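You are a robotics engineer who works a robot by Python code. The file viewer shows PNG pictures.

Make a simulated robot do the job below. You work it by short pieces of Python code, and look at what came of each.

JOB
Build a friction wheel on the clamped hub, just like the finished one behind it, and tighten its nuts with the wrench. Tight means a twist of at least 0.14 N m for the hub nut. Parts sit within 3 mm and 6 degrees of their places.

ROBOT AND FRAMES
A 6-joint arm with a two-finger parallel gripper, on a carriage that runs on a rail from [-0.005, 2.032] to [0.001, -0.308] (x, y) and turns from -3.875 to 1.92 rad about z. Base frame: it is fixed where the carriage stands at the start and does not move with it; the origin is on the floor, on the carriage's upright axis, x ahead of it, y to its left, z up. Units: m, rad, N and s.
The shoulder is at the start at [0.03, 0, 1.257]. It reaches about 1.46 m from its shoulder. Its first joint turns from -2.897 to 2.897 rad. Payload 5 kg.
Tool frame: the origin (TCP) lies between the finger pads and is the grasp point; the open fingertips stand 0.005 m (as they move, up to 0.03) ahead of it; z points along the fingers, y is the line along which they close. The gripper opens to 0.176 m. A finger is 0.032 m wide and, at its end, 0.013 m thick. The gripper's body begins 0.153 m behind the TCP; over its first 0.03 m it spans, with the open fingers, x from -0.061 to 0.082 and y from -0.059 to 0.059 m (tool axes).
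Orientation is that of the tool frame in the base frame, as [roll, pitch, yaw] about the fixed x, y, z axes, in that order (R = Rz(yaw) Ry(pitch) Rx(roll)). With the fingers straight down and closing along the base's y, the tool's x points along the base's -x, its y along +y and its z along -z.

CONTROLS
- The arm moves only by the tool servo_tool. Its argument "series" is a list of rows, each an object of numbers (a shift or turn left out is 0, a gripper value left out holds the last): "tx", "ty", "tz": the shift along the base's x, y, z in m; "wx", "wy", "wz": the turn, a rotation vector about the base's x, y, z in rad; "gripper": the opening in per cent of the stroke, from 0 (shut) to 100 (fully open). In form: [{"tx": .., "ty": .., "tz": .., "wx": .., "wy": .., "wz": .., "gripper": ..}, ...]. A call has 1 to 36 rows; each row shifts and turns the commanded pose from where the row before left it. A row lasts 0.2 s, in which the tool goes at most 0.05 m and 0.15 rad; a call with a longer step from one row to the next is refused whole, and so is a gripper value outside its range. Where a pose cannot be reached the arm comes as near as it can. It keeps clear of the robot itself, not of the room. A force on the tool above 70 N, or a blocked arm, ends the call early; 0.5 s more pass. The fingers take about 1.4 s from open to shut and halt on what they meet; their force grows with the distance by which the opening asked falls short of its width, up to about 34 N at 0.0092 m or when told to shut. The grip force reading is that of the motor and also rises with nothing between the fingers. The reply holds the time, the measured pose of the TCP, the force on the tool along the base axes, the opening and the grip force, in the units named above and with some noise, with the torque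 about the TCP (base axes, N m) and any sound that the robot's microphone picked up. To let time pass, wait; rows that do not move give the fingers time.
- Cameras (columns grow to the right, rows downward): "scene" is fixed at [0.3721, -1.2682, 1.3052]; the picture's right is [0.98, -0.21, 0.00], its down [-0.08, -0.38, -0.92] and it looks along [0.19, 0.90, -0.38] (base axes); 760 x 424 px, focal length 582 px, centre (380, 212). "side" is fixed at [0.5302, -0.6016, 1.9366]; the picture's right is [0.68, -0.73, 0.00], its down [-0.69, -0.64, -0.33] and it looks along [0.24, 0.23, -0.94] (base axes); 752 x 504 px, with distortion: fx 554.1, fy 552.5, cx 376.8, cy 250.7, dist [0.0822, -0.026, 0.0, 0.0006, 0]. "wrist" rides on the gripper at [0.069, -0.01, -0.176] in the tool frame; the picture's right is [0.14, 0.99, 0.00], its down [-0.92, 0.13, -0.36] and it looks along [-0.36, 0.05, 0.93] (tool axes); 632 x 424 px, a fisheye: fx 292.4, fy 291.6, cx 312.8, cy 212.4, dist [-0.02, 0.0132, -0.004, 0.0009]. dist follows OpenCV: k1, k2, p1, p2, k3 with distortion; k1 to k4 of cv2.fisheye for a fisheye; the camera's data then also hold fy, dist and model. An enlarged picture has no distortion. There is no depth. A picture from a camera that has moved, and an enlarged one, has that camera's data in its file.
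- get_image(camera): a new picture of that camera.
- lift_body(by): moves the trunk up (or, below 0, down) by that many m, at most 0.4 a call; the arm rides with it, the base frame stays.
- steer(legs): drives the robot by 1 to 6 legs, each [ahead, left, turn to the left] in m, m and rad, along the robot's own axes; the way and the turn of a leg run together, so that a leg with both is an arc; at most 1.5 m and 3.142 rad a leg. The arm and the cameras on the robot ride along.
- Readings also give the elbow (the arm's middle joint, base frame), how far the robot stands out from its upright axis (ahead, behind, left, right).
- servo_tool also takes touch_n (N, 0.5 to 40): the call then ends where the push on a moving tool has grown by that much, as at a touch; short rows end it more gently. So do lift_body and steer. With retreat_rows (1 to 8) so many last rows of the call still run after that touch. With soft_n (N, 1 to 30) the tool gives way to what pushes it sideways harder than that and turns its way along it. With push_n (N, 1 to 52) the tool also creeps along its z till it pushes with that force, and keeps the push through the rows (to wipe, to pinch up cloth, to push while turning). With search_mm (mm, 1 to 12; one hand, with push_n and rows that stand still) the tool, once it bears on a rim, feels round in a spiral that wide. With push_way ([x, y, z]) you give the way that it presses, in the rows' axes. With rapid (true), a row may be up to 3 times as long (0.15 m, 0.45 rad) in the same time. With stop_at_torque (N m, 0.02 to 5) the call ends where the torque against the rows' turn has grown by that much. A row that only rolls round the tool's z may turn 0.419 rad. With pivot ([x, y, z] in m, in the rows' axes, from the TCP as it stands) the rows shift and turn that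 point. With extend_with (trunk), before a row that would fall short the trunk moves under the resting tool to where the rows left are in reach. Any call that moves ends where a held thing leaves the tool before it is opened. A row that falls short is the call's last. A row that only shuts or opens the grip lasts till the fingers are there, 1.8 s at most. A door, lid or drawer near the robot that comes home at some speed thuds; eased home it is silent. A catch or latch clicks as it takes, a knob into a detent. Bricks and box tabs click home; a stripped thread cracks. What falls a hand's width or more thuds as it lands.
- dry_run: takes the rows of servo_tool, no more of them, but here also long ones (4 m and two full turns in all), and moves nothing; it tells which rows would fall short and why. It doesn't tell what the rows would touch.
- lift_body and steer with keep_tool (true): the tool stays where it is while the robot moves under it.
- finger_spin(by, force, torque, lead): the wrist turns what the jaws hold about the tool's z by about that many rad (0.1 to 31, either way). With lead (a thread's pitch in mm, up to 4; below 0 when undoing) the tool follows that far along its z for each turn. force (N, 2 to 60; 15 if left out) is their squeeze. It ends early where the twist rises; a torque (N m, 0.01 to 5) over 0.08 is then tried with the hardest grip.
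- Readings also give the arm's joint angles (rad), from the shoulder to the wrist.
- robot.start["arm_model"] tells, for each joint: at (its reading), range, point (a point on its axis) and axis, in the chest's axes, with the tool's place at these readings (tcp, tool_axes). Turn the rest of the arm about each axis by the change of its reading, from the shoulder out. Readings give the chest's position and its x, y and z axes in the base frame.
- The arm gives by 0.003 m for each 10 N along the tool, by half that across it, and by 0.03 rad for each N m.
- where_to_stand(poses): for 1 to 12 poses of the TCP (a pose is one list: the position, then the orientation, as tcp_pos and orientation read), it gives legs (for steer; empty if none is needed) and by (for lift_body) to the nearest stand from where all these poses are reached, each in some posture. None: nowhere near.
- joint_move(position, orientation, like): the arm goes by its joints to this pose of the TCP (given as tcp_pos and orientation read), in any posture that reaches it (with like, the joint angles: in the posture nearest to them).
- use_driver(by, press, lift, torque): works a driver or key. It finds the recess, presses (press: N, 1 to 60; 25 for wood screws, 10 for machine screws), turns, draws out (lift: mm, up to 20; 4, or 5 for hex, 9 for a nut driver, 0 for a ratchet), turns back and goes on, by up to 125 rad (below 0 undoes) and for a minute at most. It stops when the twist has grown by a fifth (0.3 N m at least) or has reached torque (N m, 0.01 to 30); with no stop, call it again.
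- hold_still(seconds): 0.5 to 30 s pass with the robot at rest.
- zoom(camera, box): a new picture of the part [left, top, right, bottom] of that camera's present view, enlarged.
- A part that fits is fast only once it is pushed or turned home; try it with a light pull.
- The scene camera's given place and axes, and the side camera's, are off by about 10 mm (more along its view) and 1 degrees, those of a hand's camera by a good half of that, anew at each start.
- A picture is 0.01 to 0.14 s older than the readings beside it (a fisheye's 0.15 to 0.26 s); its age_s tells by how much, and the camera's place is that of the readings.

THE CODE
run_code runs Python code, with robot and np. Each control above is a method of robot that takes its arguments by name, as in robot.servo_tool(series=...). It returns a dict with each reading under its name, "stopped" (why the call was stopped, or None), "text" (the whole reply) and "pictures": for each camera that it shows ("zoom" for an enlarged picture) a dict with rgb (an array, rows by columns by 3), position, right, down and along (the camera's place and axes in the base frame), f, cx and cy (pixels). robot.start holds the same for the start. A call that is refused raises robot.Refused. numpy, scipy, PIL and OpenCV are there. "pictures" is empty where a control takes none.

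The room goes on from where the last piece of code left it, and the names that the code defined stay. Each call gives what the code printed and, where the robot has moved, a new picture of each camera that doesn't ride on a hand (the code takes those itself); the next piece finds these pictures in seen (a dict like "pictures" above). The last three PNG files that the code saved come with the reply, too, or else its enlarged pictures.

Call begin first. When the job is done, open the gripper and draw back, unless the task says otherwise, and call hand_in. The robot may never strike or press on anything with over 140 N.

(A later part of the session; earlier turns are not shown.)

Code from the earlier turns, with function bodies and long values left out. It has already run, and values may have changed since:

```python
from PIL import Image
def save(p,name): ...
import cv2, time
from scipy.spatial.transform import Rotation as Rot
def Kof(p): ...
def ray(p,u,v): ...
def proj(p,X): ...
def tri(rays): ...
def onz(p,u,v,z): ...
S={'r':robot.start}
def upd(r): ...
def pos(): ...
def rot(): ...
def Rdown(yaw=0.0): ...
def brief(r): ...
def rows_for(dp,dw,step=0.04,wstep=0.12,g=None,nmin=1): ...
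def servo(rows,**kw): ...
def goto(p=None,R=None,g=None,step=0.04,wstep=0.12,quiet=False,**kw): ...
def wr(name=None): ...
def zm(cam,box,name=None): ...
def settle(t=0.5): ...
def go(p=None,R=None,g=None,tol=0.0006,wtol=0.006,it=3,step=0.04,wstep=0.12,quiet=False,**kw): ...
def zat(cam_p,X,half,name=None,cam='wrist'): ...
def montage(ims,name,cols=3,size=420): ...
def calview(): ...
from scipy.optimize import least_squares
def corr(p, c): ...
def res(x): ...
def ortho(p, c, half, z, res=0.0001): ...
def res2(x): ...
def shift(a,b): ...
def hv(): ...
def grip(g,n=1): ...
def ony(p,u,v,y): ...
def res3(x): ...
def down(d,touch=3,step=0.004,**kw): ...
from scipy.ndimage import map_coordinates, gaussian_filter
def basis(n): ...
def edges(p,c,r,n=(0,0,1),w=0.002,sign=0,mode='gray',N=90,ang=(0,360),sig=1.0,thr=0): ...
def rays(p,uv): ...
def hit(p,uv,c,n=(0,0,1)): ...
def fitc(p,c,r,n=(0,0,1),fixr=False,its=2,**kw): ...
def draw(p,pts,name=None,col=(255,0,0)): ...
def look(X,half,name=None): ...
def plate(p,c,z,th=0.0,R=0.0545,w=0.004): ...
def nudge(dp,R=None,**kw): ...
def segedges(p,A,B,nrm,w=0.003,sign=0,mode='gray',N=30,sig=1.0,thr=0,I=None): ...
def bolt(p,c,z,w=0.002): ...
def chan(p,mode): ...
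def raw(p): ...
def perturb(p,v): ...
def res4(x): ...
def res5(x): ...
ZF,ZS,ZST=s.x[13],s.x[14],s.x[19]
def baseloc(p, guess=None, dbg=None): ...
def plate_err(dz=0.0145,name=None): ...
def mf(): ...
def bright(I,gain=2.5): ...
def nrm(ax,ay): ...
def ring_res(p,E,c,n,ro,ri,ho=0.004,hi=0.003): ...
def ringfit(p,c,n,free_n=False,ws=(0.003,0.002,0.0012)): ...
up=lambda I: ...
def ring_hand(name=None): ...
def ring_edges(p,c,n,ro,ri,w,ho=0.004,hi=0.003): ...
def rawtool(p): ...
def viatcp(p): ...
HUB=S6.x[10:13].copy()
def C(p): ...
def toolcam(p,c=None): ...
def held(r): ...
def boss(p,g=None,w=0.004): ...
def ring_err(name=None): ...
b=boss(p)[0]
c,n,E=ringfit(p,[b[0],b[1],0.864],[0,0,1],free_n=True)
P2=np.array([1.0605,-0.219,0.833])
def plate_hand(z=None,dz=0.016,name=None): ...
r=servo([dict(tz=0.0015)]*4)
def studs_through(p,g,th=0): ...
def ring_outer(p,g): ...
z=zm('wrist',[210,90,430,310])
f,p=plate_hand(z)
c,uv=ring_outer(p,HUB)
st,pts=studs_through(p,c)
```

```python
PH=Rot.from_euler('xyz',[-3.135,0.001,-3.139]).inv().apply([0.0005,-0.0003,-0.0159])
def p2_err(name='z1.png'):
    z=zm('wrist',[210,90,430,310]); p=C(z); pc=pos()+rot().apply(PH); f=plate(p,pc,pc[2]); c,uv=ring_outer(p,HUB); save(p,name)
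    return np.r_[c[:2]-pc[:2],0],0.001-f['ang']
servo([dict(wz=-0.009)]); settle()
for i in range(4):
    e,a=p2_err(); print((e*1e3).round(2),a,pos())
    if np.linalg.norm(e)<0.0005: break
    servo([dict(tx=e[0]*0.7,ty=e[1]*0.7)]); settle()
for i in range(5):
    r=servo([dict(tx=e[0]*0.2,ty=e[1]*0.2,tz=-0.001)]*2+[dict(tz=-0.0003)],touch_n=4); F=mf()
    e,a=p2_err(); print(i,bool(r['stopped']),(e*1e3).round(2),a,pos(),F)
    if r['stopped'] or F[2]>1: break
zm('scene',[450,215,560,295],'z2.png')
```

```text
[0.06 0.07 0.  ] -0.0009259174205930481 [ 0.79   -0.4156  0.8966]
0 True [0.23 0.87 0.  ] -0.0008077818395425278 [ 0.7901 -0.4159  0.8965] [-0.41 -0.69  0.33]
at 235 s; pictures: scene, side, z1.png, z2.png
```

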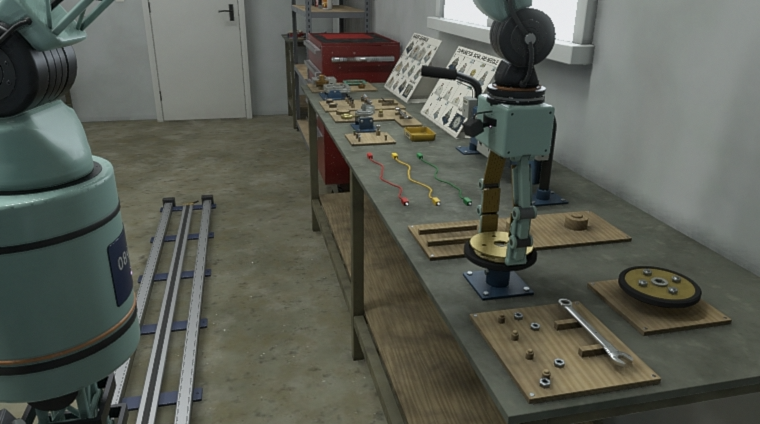

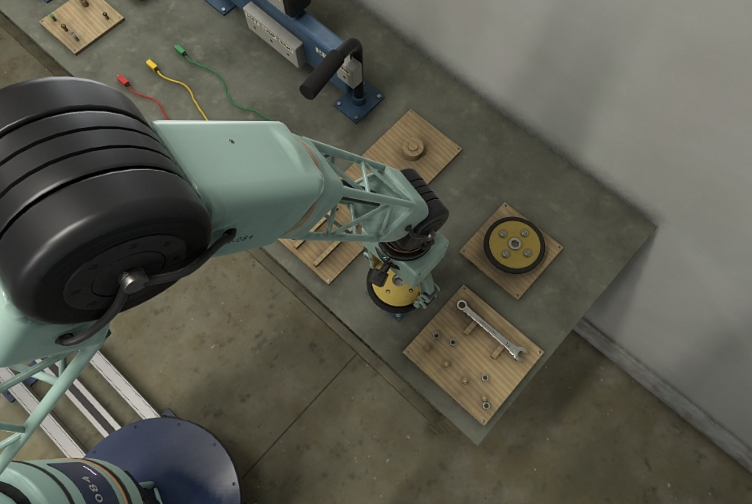

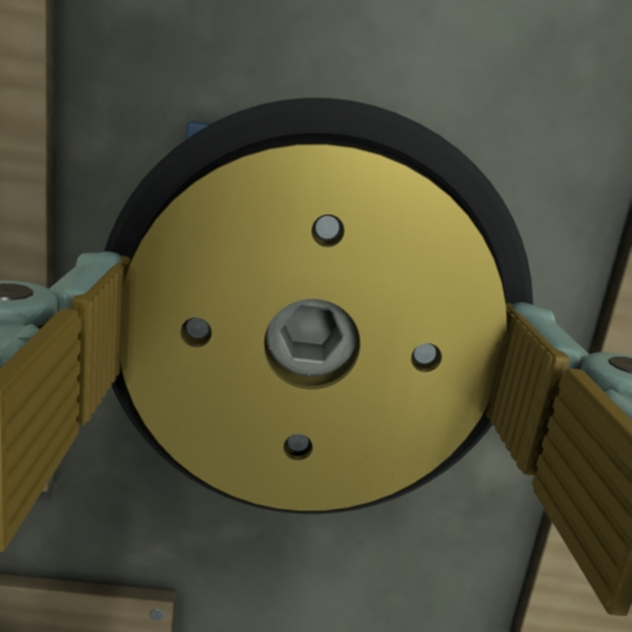

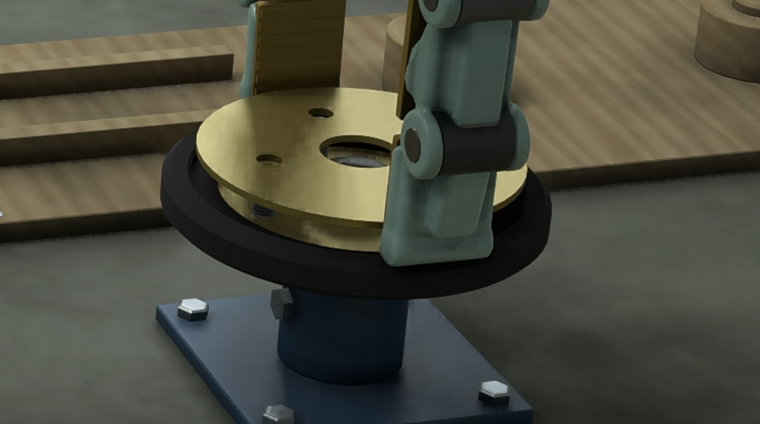

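```python
servo([dict(tz=0.001,ty=0.0005)]); settle()
for i in range(4):
    e,a=p2_err(); print((e*1e3).round(2),a,pos(),S['r']['mean force'])
    if np.linalg.norm(e)<0.0005: break
    servo([dict(tx=e[0]*0.6,ty=e[1]*0.6)]); settle()
for i in range(7):
    r=servo([dict(tx=e[0]*0.3,ty=e[1]*0.3,tz=-0.001)],touch_n=5); F=mf()
    e,a=p2_err(); print(i,bool(r['stopped']),(e*1e3).round(2),a,pos(),F,S['r']['ft_torque'])
    if r['stopped'] or F[2]>2.5: break
zm('scene',[450,215,560,295],'z2.png')
```

```text
[0.17 0.8  0.  ] -0.0009270590032642875 [ 0.7904 -0.4146  0.8976] [0.16, -0.07, -1.39]
[-0.09 -0.08  0.  ] -0.0008524155498933689 [ 0.79   -0.4147  0.898 ] [-0.33, 0.13, -1.21]
0 False [ 1.06 -0.4   0.  ] -0.0005850613733779056 [ 0.7888 -0.4134  0.8972] [-0.19  0.29 -0.58] [0.02, -0.02, 0.01]
1 False [ 0.07 -0.09  0.  ] -0.0006141677862146428 [ 0.7908 -0.4158  0.898 ] [-0.03 -0.28 -0.09] [0.08, 0.0, -0.02]
2 False [ 0.13 -0.32  0.  ] 0.0008888398246475619 [ 0.7909 -0.4158  0.8979] [0.02 0.15 2.61] [0.32, -0.17, -0.01]
at 240 s; pictures: scene, side, z1.png, z2.png
```

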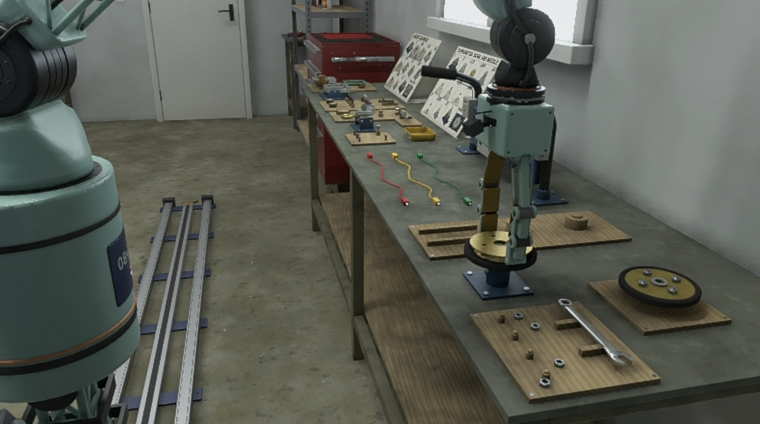

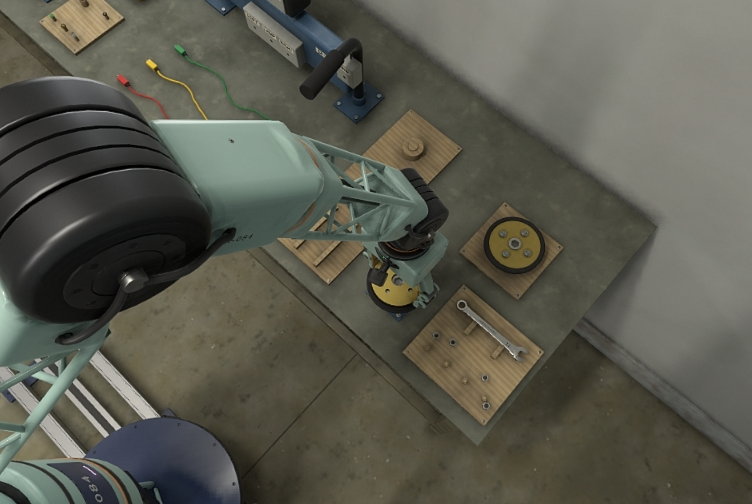

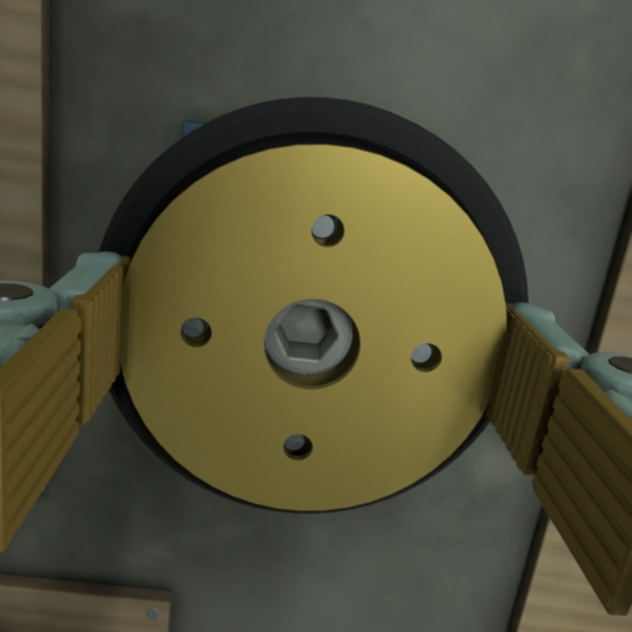

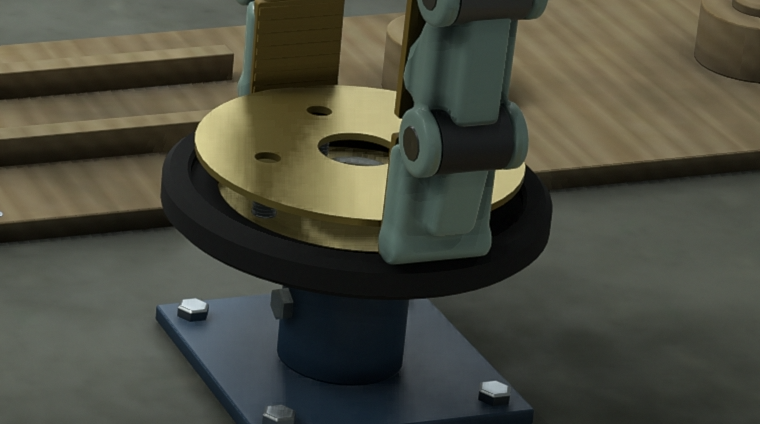

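```python
servo([dict(tz=0.0012)]); settle()
for i in range(10):
    e,a=p2_err(); F=np.array(S['r']['mean force']); print((e*1e3).round(2),round(a,4),pos(),F,S['r']['ft_torque'],S['r']['orientation'])
    if np.linalg.norm(e)<0.0003 and F[2]<0.3: break
    servo([dict(tx=e[0]*0.6,ty=e[1]*0.6,tz=0.0004 if F[2]>0.3 else 0)]); settle()
z=zm('wrist',[270,150,370,270]); p=C(z); pc=pos()+rot().apply(PH); f=plate(p,pc,pc[2],w=0.002) if False else None
c,uv=ring_outer(C(zm('wrist',[210,90,430,310])),HUB); st,pts=studs_through(p,c); print(st,st[:,:2].mean(0),pc); draw(p,pts,'z1.png')
```

```text
[ 0.2  -0.23  0.  ] 0.0004 [ 0.7908 -0.4158  0.8979] [-0.05 -0.31  0.04] [0.12, -0.01, -0.01] [-3.14, 0.002, 3.135]
[ 0.2  -0.23  0.  ] 0.0002 [ 0.7908 -0.4158  0.898 ] [ 0.32 -0.24  0.36] [0.08, -0.04, -0.03] [-3.14, 0.002, 3.135]
[ 0.19 -0.22  0.  ] 0.0003 [ 0.7908 -0.4158  0.898 ] [ 0.03  0.02 -0.14] [0.14, -0.02, 0.02] [-3.14, 0.002, 3.135]
[[ 0.8244 -0.4167  0.7812]
 [ 0.7919 -0.3841  0.9375]
 [ 0.7594 -0.4167  0.8571]
 [ 0.7919 -0.4493  0.8929]] [ 0.7919 -0.4167] [ 0.7913 -0.416   0.8821]
at 243 s; pictures: scene, side, z1.png
```

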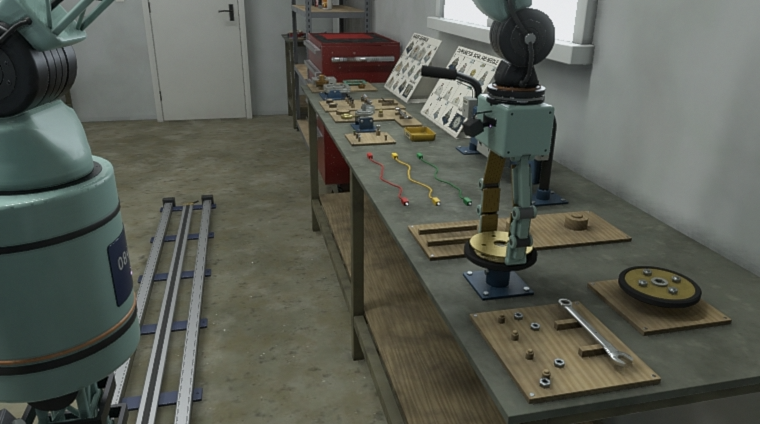

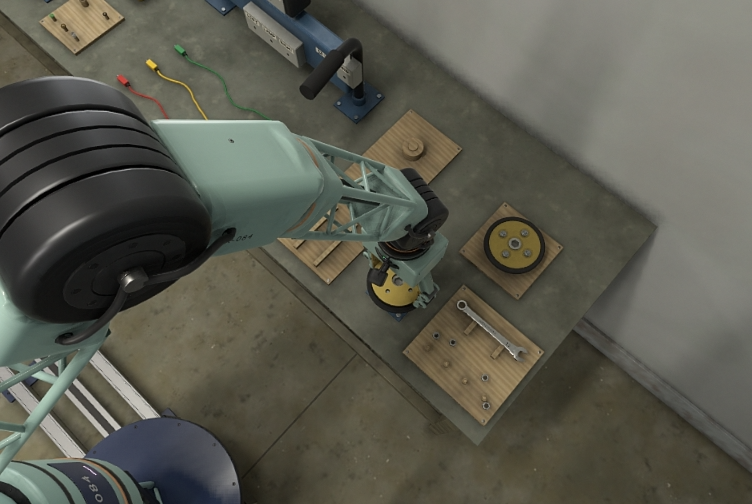

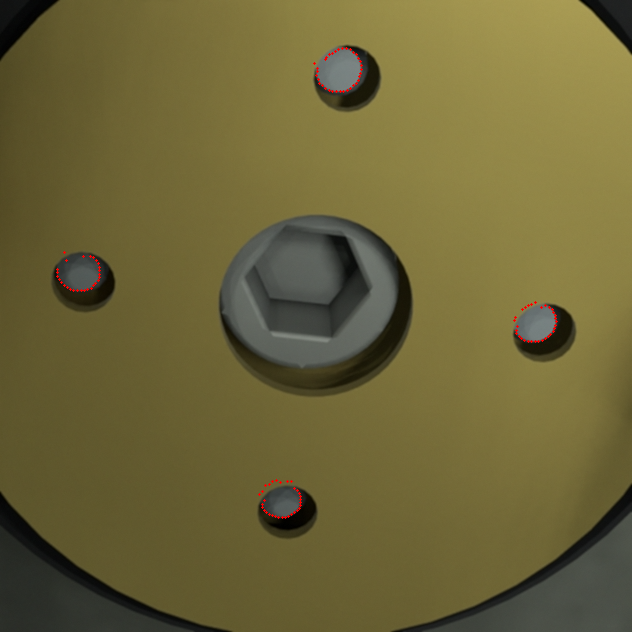

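```python
def stud_err(name='z1.png'):
    z=zm('wrist',[265,150,375,270]); p=C(z); pc=pos()+rot().apply(PH); Hs=[];Ss=[];pts=[]
    for i in range(4):
        a=i*np.pi/2; h,r,q,uv=fitc(p,pc+0.032*np.array([np.cos(a),np.sin(a),0]),0.0043,w=0.0012,sign=1,mode='yel',N=48,ang=(90,270) if False else (0,360)); Hs.append(h); pts.append(uv)
        s_,r,q,uv=fitc(p,h-[0.001,0.0002,0],0.0029,w=0.0011,sign=-1,fixr=True,N=36,its=3,ang=(-110,110)); Ss.append(s_); pts.append(uv)
    Hs=np.array(Hs);Ss=np.array(Ss); o=p['position']
    def f(x):
        out=[]
        for h,s_ in zip(Hs,Ss):
            P=o+(s_-o)*(1+x[3]/(o[2]-pc[2])); d=(h-pc)[:2]
            out+=list(P[:2]-(h[:2]+x[:2]+x[2]*np.array([-d[1],d[0]])))
        return out
    s=least_squares(f,[0,0,0,0.003],x_scale=0.001); draw(p,np.vstack(pts),name)
    return np.r_[s.x[:2],0],s.x[2],s.x[3],np.abs(s.fun).max()
servo([dict(tz=0.001,ty=-0.0005)]); settle()
for i in range(8):
    e,a,d,q=stud_err(); F=np.array(S['r']['mean force']); print((e*1e3).round(2),round(a,4),round(d*1e3,1),round(q*1e3,2),pos(),F)
    if np.linalg.norm(e)<0.0004: break
    servo([dict(tx=e[0]*0.6,ty=e[1]*0.6)]); settle()
```

```text
[-1.48 -0.48  0.  ] 0.0113 0.4 0.45 [ 0.7908 -0.4158  0.8984] [-0.06 -0.03 -1.87]
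[ 0.78 -0.22  0.  ] 0.0025 1.8 0.33 [ 0.7883 -0.4151  0.8966] [ 0.04  0.02 -1.16]
[-0.51 -0.18  0.  ] -0.0002 2.1 0.34 [ 0.7904 -0.4159  0.8984] [ 0.    0.22 -1.94]
[-0.5  -0.21  0.  ] -0.0 1.9 0.32 [ 0.7903 -0.4159  0.8983] [ 0.09 -0.15 -1.66]
[-0.45 -0.19  0.  ] -0.0001 1.9 0.34 [ 0.7897 -0.4171  0.8983] [ 0.1  -0.18 -1.88]
[0.95 0.61 0.  ] -0.0048 1.9 0.35 [ 0.7889 -0.4163  0.8976] [-0.54 -0.1  -1.65]
[-0.36 -0.15  0.  ] -0.0005 1.6 0.35 [ 0.7897 -0.4163  0.8972] [ 0.22  0.02 -1.77]
at 249 s; pictures: scene, side, z1.png
```

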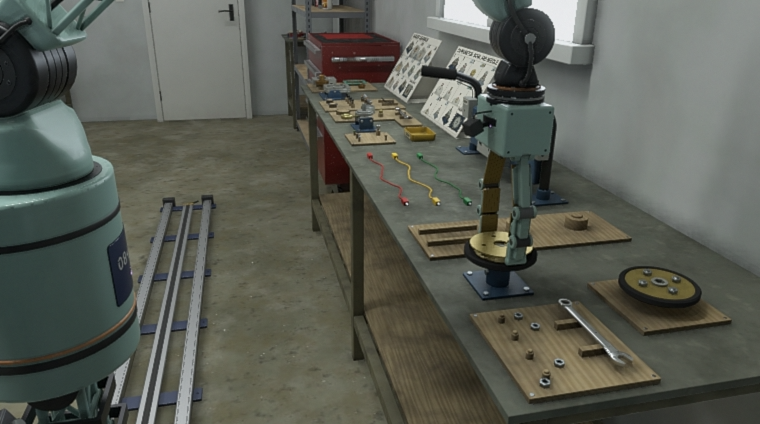

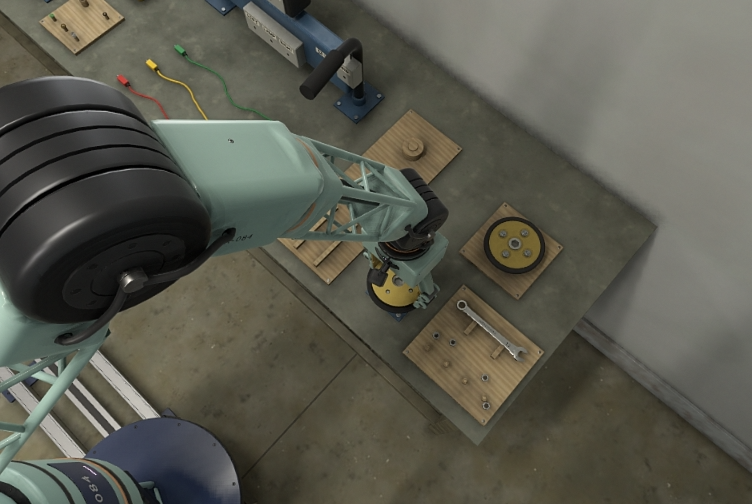

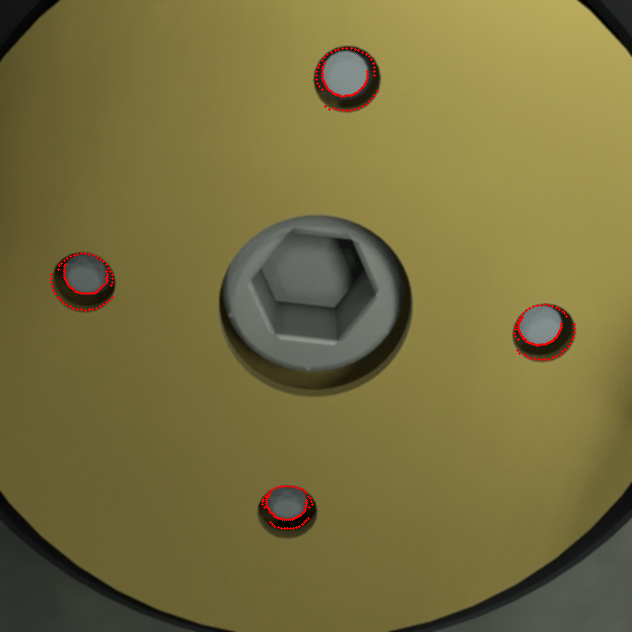

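```python
servo([dict(tz=-0.0008)]); settle(); e,a,d,q=stud_err(); print(e*1e3,a,d,pos(),S['r']['mean force'])
if abs(e[1])<0.0006 and abs(e[0])<0.0008:
    r=servo([dict(gripper=g) for g in (56,58,60,62,64,64)]); print(r['text'][-200:]); print(mf()); brief(S['r'])
    zm('wrist',[210,90,430,310],'z1.png'); zm('scene',[450,215,560,295],'z2.png')
```

```text
[-0.2551 -0.1258  0.    ] -0.0012199868012668796 0.0024131005338404983 [ 0.7898 -0.4163  0.8971] [-0.18, 0.22, -0.34]
obot x, y, heading: [-0.0012, -0.2518, 0.003]
stands out: [0.855, 0.247, 2.515, 0.285]
chest position: [-0.0003, -0.2525, 1.1809]
chest axes: [[1.0, 0.0019, 0.0], [-0.0019, 1.0, 0.0], [0.0, 0.0, 1.0]]
[-0.08 -0.29  0.01]
t 252.5 p [0.7898, -0.4166, 0.8963] o [-3.142, 0.001, 3.137] F [-0.2, 1.0, -0.2] T [0.02, 0.02, 0.02] open 0.1119 gf 0.1 stop None
at 253 s; pictures: scene, side, z1.png, z2.png
```

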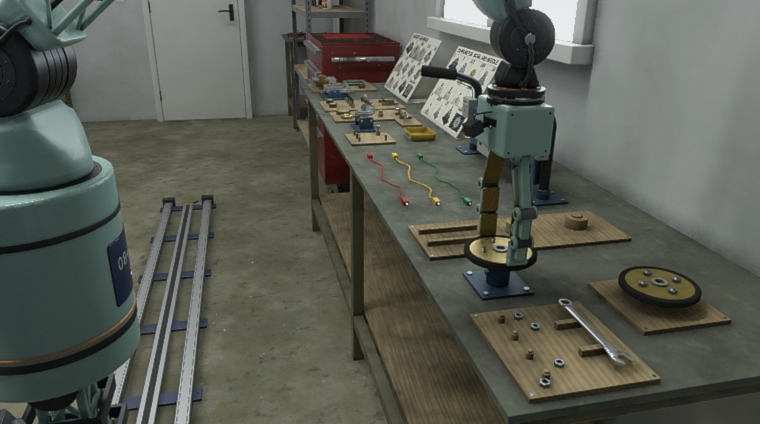

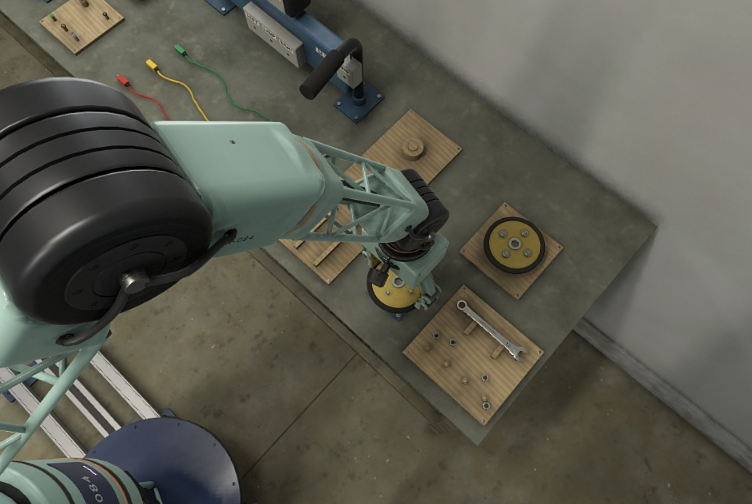

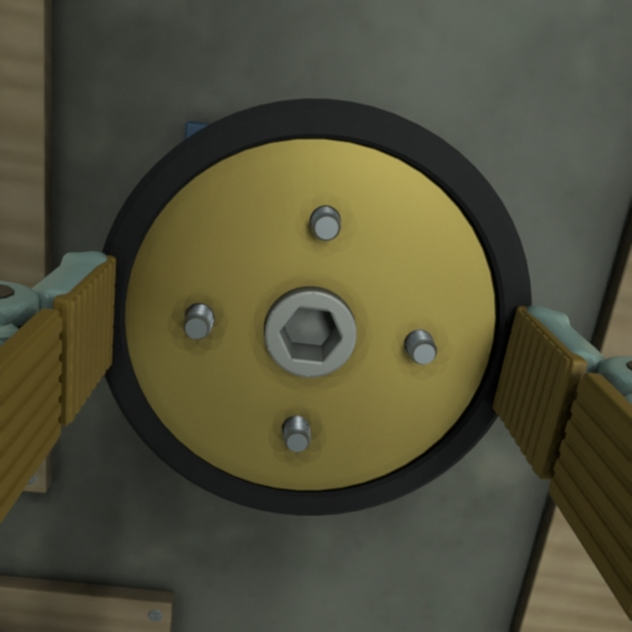

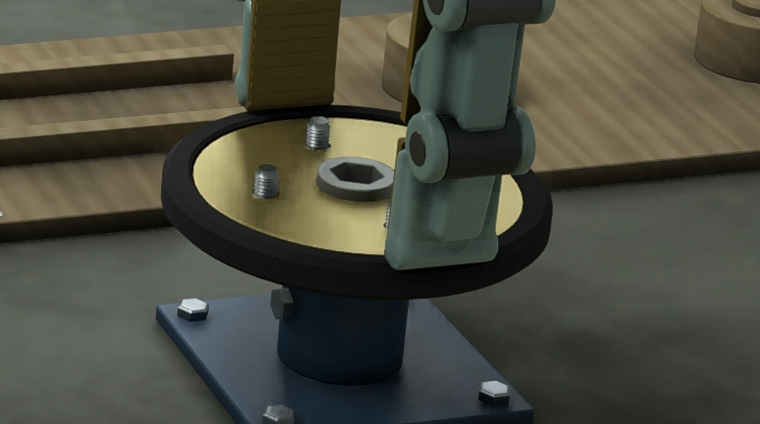

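```python
goto(pos()+[0,0,0.04],step=0.01,quiet=True)
zm('scene',[450,215,560,295],'z3.png')
NV=[]
go([0.76,-0.62,0.93],Rdown(0),g=60,it=0); NV.append(look([0.75,-0.63,0.81],0.11,'z1.png'))
go([0.87,-0.62,0.93],Rdown(0),g=100,it=0); NV.append(look([0.83,-0.63,0.82],0.11,'z2.png'))
```

```text
t 255.9 p [0.7587, -0.6198, 0.9288] o [-3.137, -0.002, 3.135] F [0.8, 0.2, -0.2] T [-0.04, 0.0, 0.01] open 0.1054 gf 0.0 stop None 
t 257.4 p [0.871, -0.6221, 0.9269] o [3.141, 0.004, -3.137] F [-0.3, 0.3, -0.5] T [0.02, -0.01, 0.0] open 0.1762 gf 0.1 stop None
at 257 s; pictures: scene, side, z3.png, z1.png, z2.png
```

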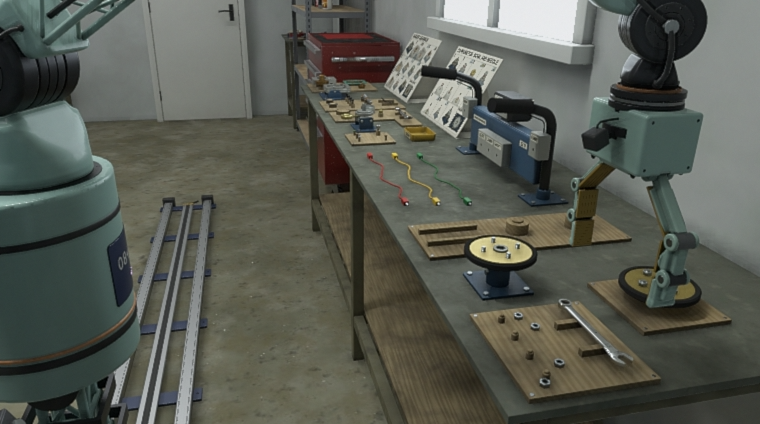

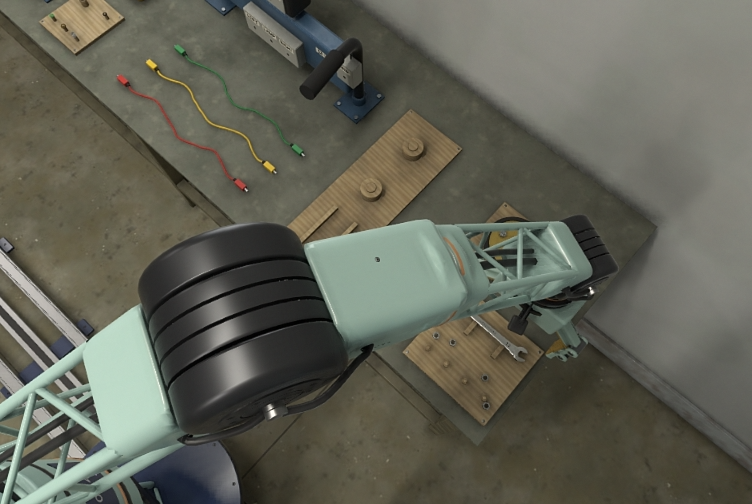

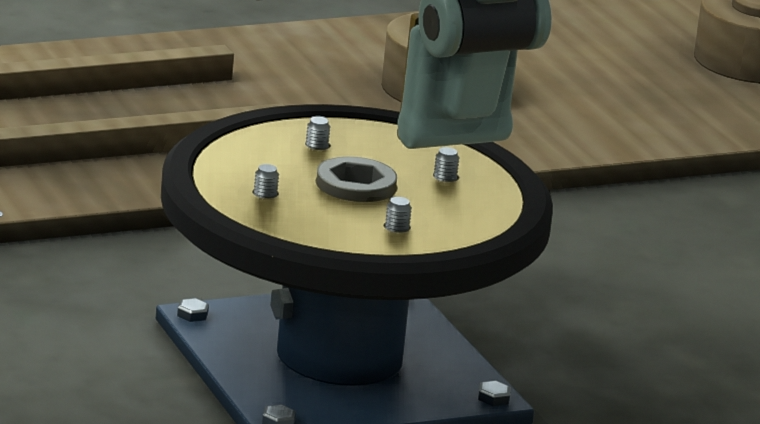

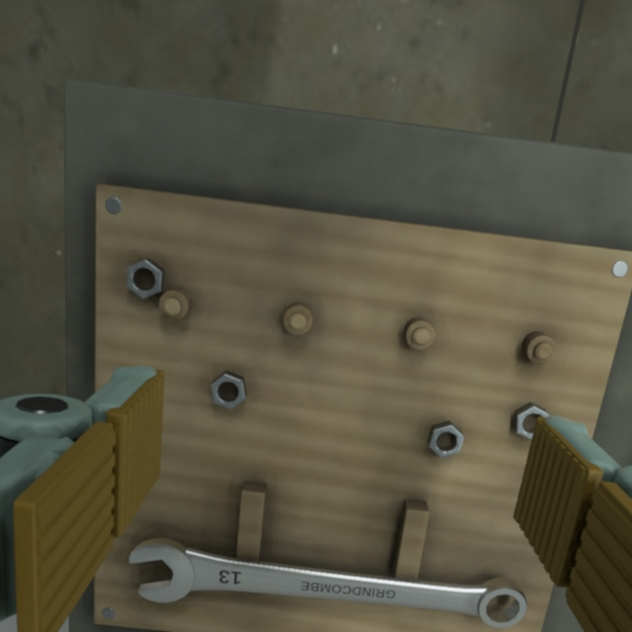

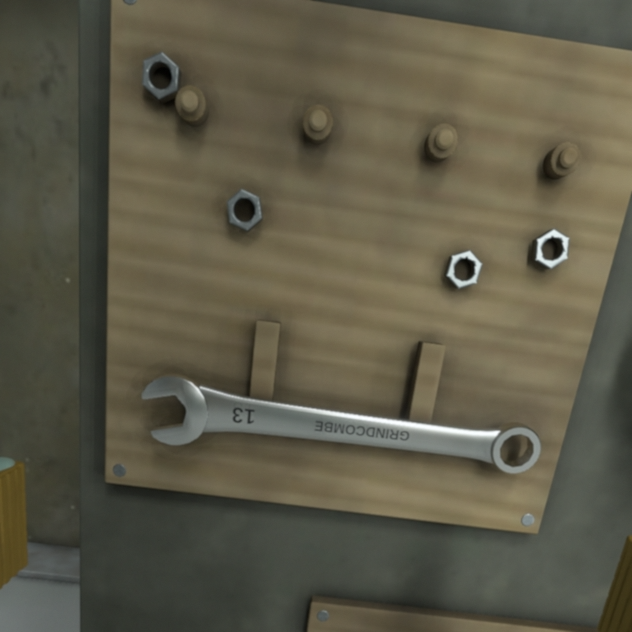

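```python
M={'nA':((144,279),(160,76)),'nB':((228,391),(244,210)),'nC':((446,440),(464,269)),'nD':((532,422),(552,249)),
'g1':((173,306),(189,100)),'g2':((298,321),(318,120)),'g3':((421,336),(445,139)),'g4':((542,352),(569,157)),
'ring':((503,609),(517,450)),'jaw':((172,575),(186,412)),'s1':((113,205),(130,0)),'s2':((108,613),(119,471)),'r1':((254,491),(268,322)),'r2':((417,511),(433,344))}
Q={}
for k,(a,b) in M.items():
    X,e=tri([ray(NV[0],*a),ray(NV[1],*b)]); Q[k]=X; print(k,X,np.round(e[0]*1e3,1))
WR0=NV[1]
Image.fromarray(ortho(NV[1],[0.79,-0.62],0.12,0.815,res=0.0002)).save('z1.png')
```

```text
nA [ 0.7327 -0.7015  0.8088] 0.3
nB [ 0.774  -0.6655  0.8096] 0.4
nC [ 0.7841 -0.5724  0.8103] 0.5
nD [ 0.7719 -0.5381  0.8102] 0.5
g1 [ 0.7406 -0.6886  0.8163] 0.5
g2 [ 0.7406 -0.6398  0.816 ] 0.5
g3 [ 0.7406 -0.591   0.8166] 0.4
g4 [ 0.7408 -0.5431  0.8188] 0.4
ring [ 0.8529 -0.5374  0.8268] 0.6
jaw [ 0.8557 -0.6822  0.8232] 0.1
s1 [ 0.7073 -0.7169  0.7973] 0.0
s2 [ 0.8917 -0.7152  0.8034] 0.0
r1 [ 0.8151 -0.6509  0.8153] 0.5
r2 [ 0.8147 -0.5807  0.8181] 0.5
at 257 s; pictures: z1.png
```

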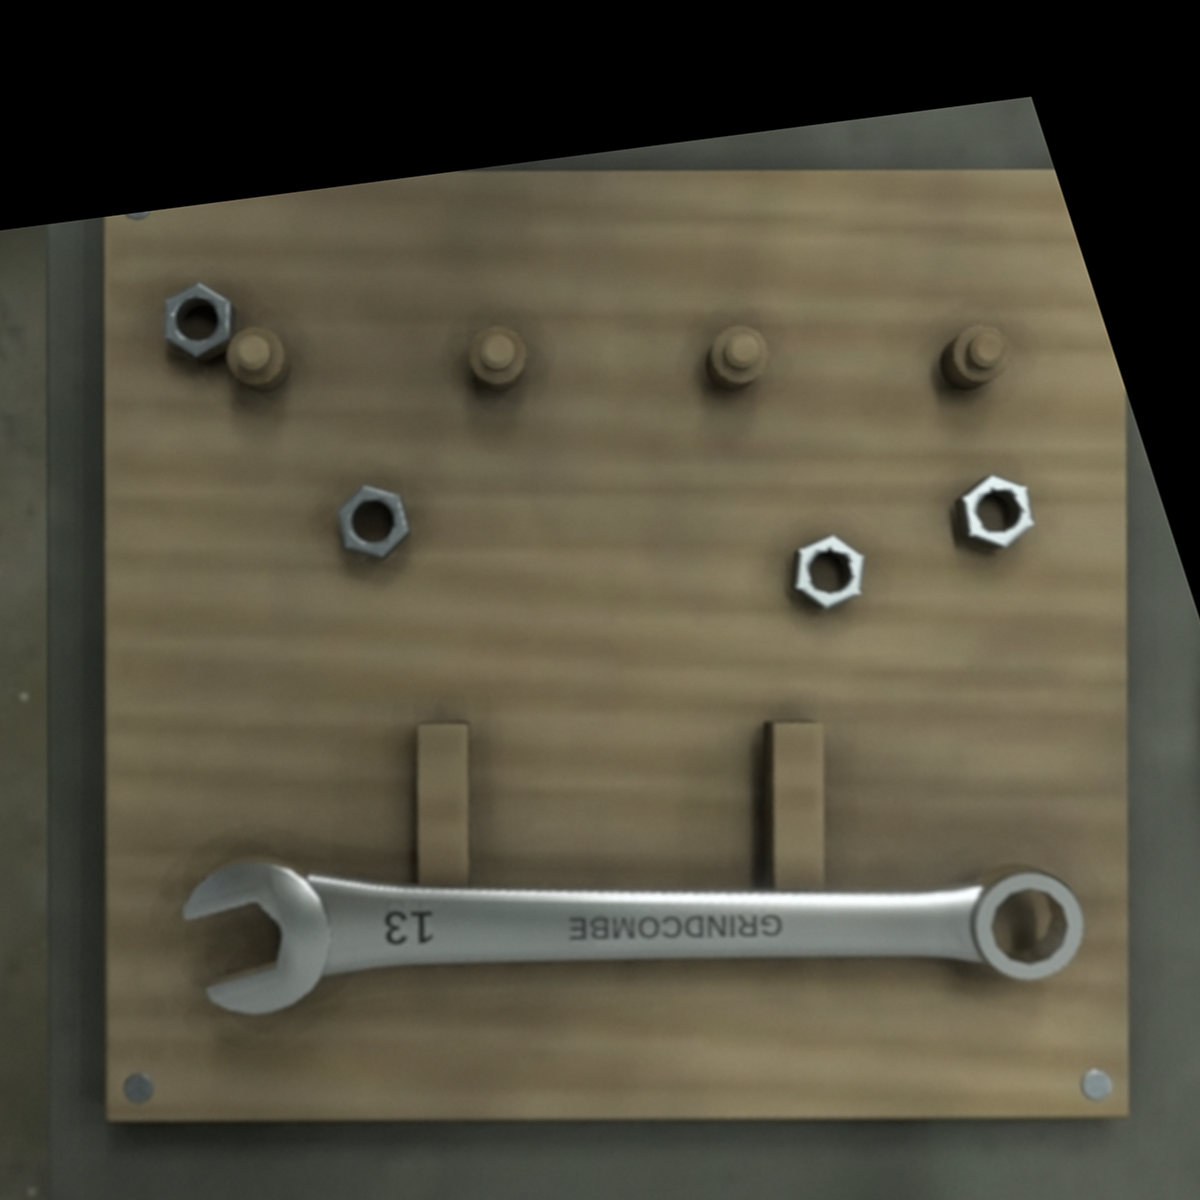

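```python
def hexmask(th,res,af=0.0128,rh=0.0040,pad=0.0025):
    n=int((af*0.58+pad)/res); g=np.arange(-n,n+1)*res; Y,X=np.meshgrid(g,g)
    d=np.max([X*np.cos(th+k*np.pi/3)+Y*np.sin(th+k*np.pi/3) for k in range(6)],0); r=np.hypot(X,Y)
    m=np.clip((af/2-d)/res+.5,0,1)*np.clip((r-rh)/res+.5,0,1)
    return m.astype(np.float32)
def nutfind(p,c,z,half=0.016,name=None,ths=None,mode='mix'):
    res=0.0001; O=ortho(p,c,half,z,res); q={'rgb':O}
    B=gaussian_filter(O[...,2].astype(float),1); Y=gaussian_filter(chan(q,'yel'),1)
    F=(np.clip((38-Y)/25,0,1)*np.clip((B-22)/20,0,1)).astype(np.float32)
    best=None
    for th in (np.radians(np.arange(-30,30,1.0)) if ths is None else ths):
        T=hexmask(th,res); r=cv2.matchTemplate(F,T,cv2.TM_CCOEFF_NORMED); j,i=np.unravel_index(r.argmax(),r.shape)
        if best is None or r.max()>best[0]: best=(r.max(),th,j+(T.shape[0]-1)/2,i+(T.shape[1]-1)/2)
    s,th,j,i=best; n=O.shape[0]; X=np.array([c[0]+(j-(n-1)/2)*res,c[1]+(i-(n-1)/2)*res,z])
    if name:
        D=cv2.resize(O,None,fx=2,fy=2,interpolation=cv2.INTER_CUBIC)
        P=np.array([[2*i+1+2*0.0075/res*np.sin(th+np.pi/6+k*np.pi/3),2*j+1+2*0.0075/res*np.cos(th+np.pi/6+k*np.pi/3)] for k in range(6)])
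        cv2.polylines(D,[P.round().astype(np.int32)],True,(255,0,0),1); cv2.circle(D,(int(2*i+1),int(2*j+1)),80,(255,0,0),1)
        Image.fromarray(np.hstack([D,np.dstack([cv2.resize((F*255).astype(np.uint8),None,fx=2,fy=2)]*3)])).save(name)
    return X,th,s   # th: direction of a flat's normal, from base x
ZN=0.814
for k in('nA','nB','nC','nD'):
    X,th,s=nutfind(NV[1],Q[k],ZN); print(k,X,np.degrees(th),s); Q[k]=X; Q[k+'th']=th
def yaw_for(th,want):   # tool yaw nearest to want whose closing line meets two flats
    y=th-np.pi/2; return y+np.round((want-y)/(np.pi/3))*np.pi/3
yaw=yaw_for(Q['nCth'],0); print(yaw)
go([Q['nC'][0],Q['nC'][1],0.90],Rdown(yaw),g=12,it=0)
go([Q['nC'][0],Q['nC'][1],0.85],Rdown(yaw),it=0,step=0.015)
p=look(Q['nC'],0.03,'z2.png'); X,th,s=nutfind(p,Q['nC'],ZN,name='z1.png'); print(X-pos(),np.degrees(th),s)
```

```text
nA [ 0.7336 -0.7007  0.814 ] -29.999999999999996 0.8856135
nB [ 0.7741 -0.6654  0.814 ] -14.999999999999998 0.8858024
nC [ 0.7842 -0.5737  0.814 ] 24.000000000000004 0.86556506
nD [ 0.7721 -0.5399  0.814 ] -20.0 0.856697
-0.1047197551196597
t 259.4 p [0.7837, -0.5751, 0.9032] o [-3.139, -0.001, 3.036] F [-1.3, -0.6, 0.3] T [-0.01, 0.03, 0.03] open 0.0211 gf 0.0 stop None 
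t 261.1 p [0.7843, -0.5708, 0.8499] o [-3.139, -0.001, 3.036] F [-0.4, -0.3, 0.0] T [0.02, 0.0, -0.01] open 0.0211 gf 0.1 stop None 
[-0.0006 -0.0026 -0.0359] 23.0 0.8740983
at 261 s; pictures: scene, side, z2.png, z1.png
```

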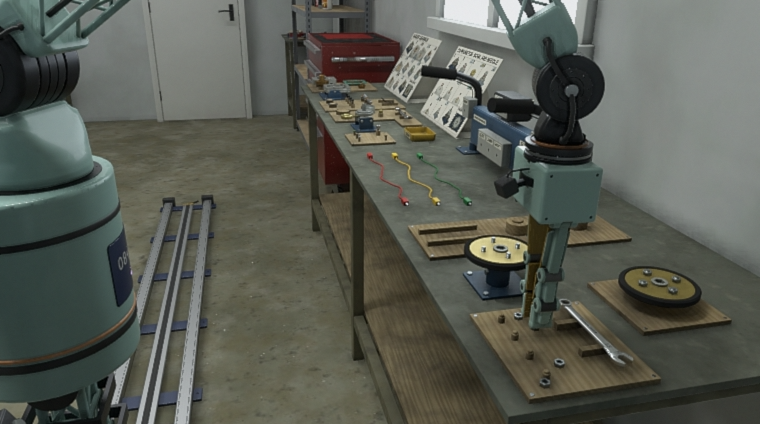

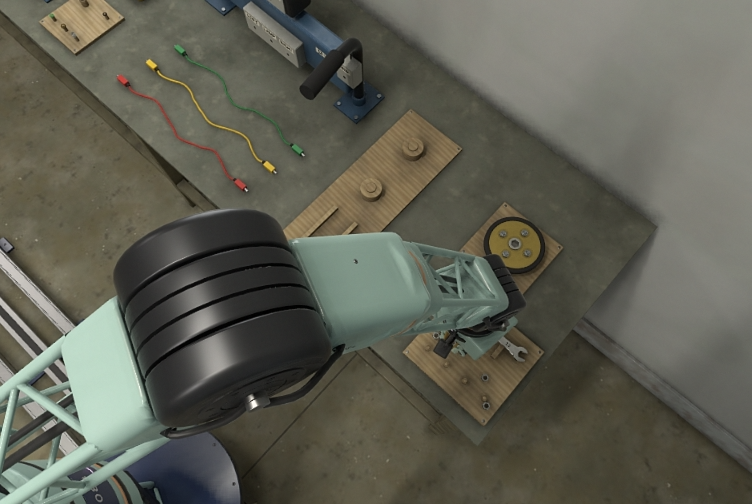

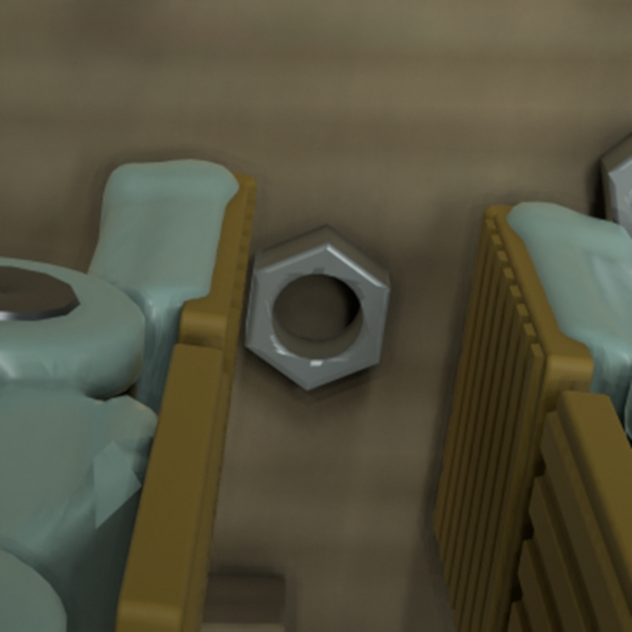

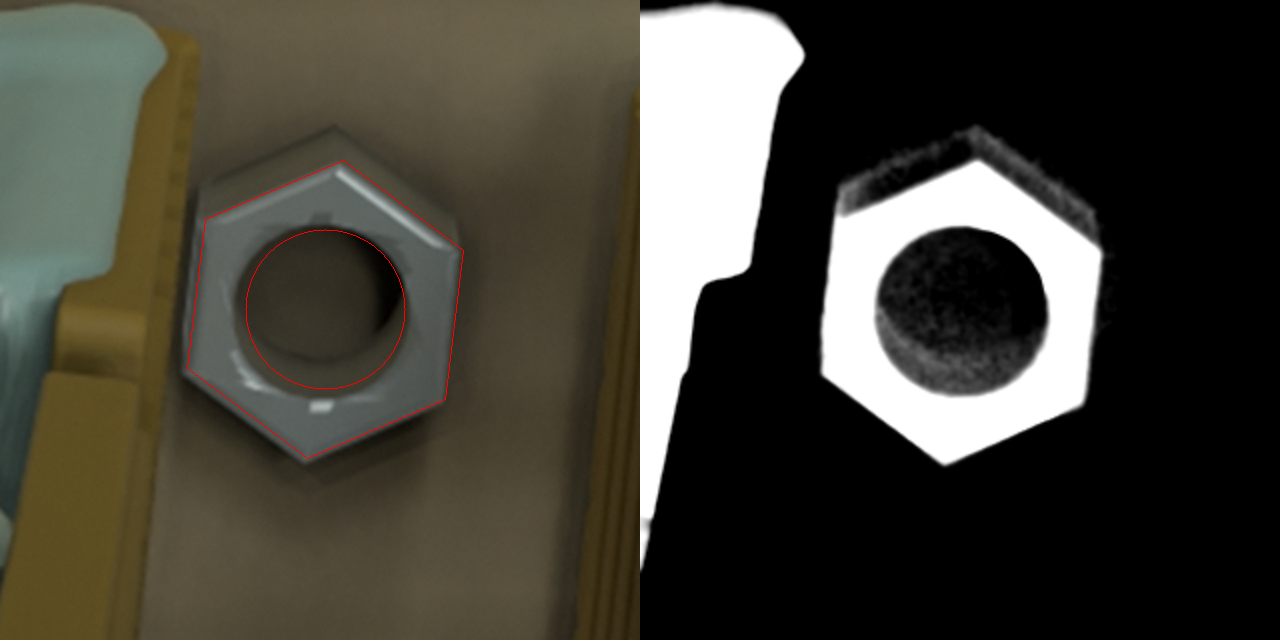

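```python
_hm=hexmask
def hexmask(th,res): return _hm(th,res,af=0.0131,rh=0.0043)
def nut_rel(X,z=None,name='z1.png',th=None):
    p=look(X,0.03); X2,th,s=nutfind(p,X,X[2] if z is None else z,name=name,ths=None if th is None else th+np.radians(np.arange(-6,6.1,1))); return X2,th,s,p
TIP=0.0275
def axis_pt(d): return pos()+rot().apply([0,0,d])
def pick_nut(X,th,off=0.0,g0=12):
    X=np.array(X,float)
    for i in range(3):
        X,th,s,p=nut_rel(X,th=th); e=X-rot().apply([off,0,0])-axis_pt(0.03); e[2]=0
        if np.linalg.norm(e)<0.0012: break
        nudge(e*0.85)
    r=servo([dict(tz=-0.002)]*12,touch_n=3); settle(); zt=pos()[2]; print('touch',bool(r['stopped']),pos())
    servo([dict(tz=0.0012)]); settle()
    for i in range(8):
        X[2]=zt-TIP+0.0065; X,th,s,p=nut_rel(X,th=th); e=X-rot().apply([off,0,0])-axis_pt(0.022); e[2]=0; et=rot().inv().apply(e); dz=zt+0.0005-pos()[2]
        print(' ',(et*1e3).round(2),round(dz*1e3,1),round(np.degrees(th),1),round(float(s),2),S['r']['mean force'])
        if abs(et[0])<0.0004 and abs(et[1])<0.001 and -0.0008<dz<0.0012: break
        servo([dict(tx=e[0]*0.6,ty=e[1]*0.6,tz=dz*0.6 if abs(dz)>0.0005 else 0)]); settle()
    return X,th,zt
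X,th,zt=pick_nut(X,th)
r=grip(8.5); r=grip(0); print(mf()); brief(S['r'])
r=servo([dict(tz=0.002)]*4); print(mf()); brief(r)
z=zm('wrist',[290,170,360,240],'z2.png'); zm('scene',[490,290,580,350],'z3.png')
```

```text
touch True [ 0.7833 -0.5735  0.8381]
  [ 1.04 -0.25  0.  ] 0.1 24.0 0.97 [-0.03, 0.08, 0.21]
  [ 0.18 -0.3   0.  ] 0.6 24.0 0.97 [0.56, -0.09, -0.3]
[ 0.18  0.54 -0.28]
t 268.6 p [0.7829, -0.5745, 0.838] o [3.135, -0.001, 3.036] F [0.1, -0.5, 0.9] T [-0.01, 0.0, 0.0] open 0.0126 gf 33.5 stop None 
[ 0.2  -0.18 -0.22]
t 269.8 p [0.7822, -0.5744, 0.8473] o [3.135, -0.001, 3.036] F [-0.6, -0.1, 0.7] T [0.0, -0.02, 0.0] open 0.0126 gf 32.9 stop None
at 270 s; pictures: scene, side, z1.png, z2.png, z3.png
```

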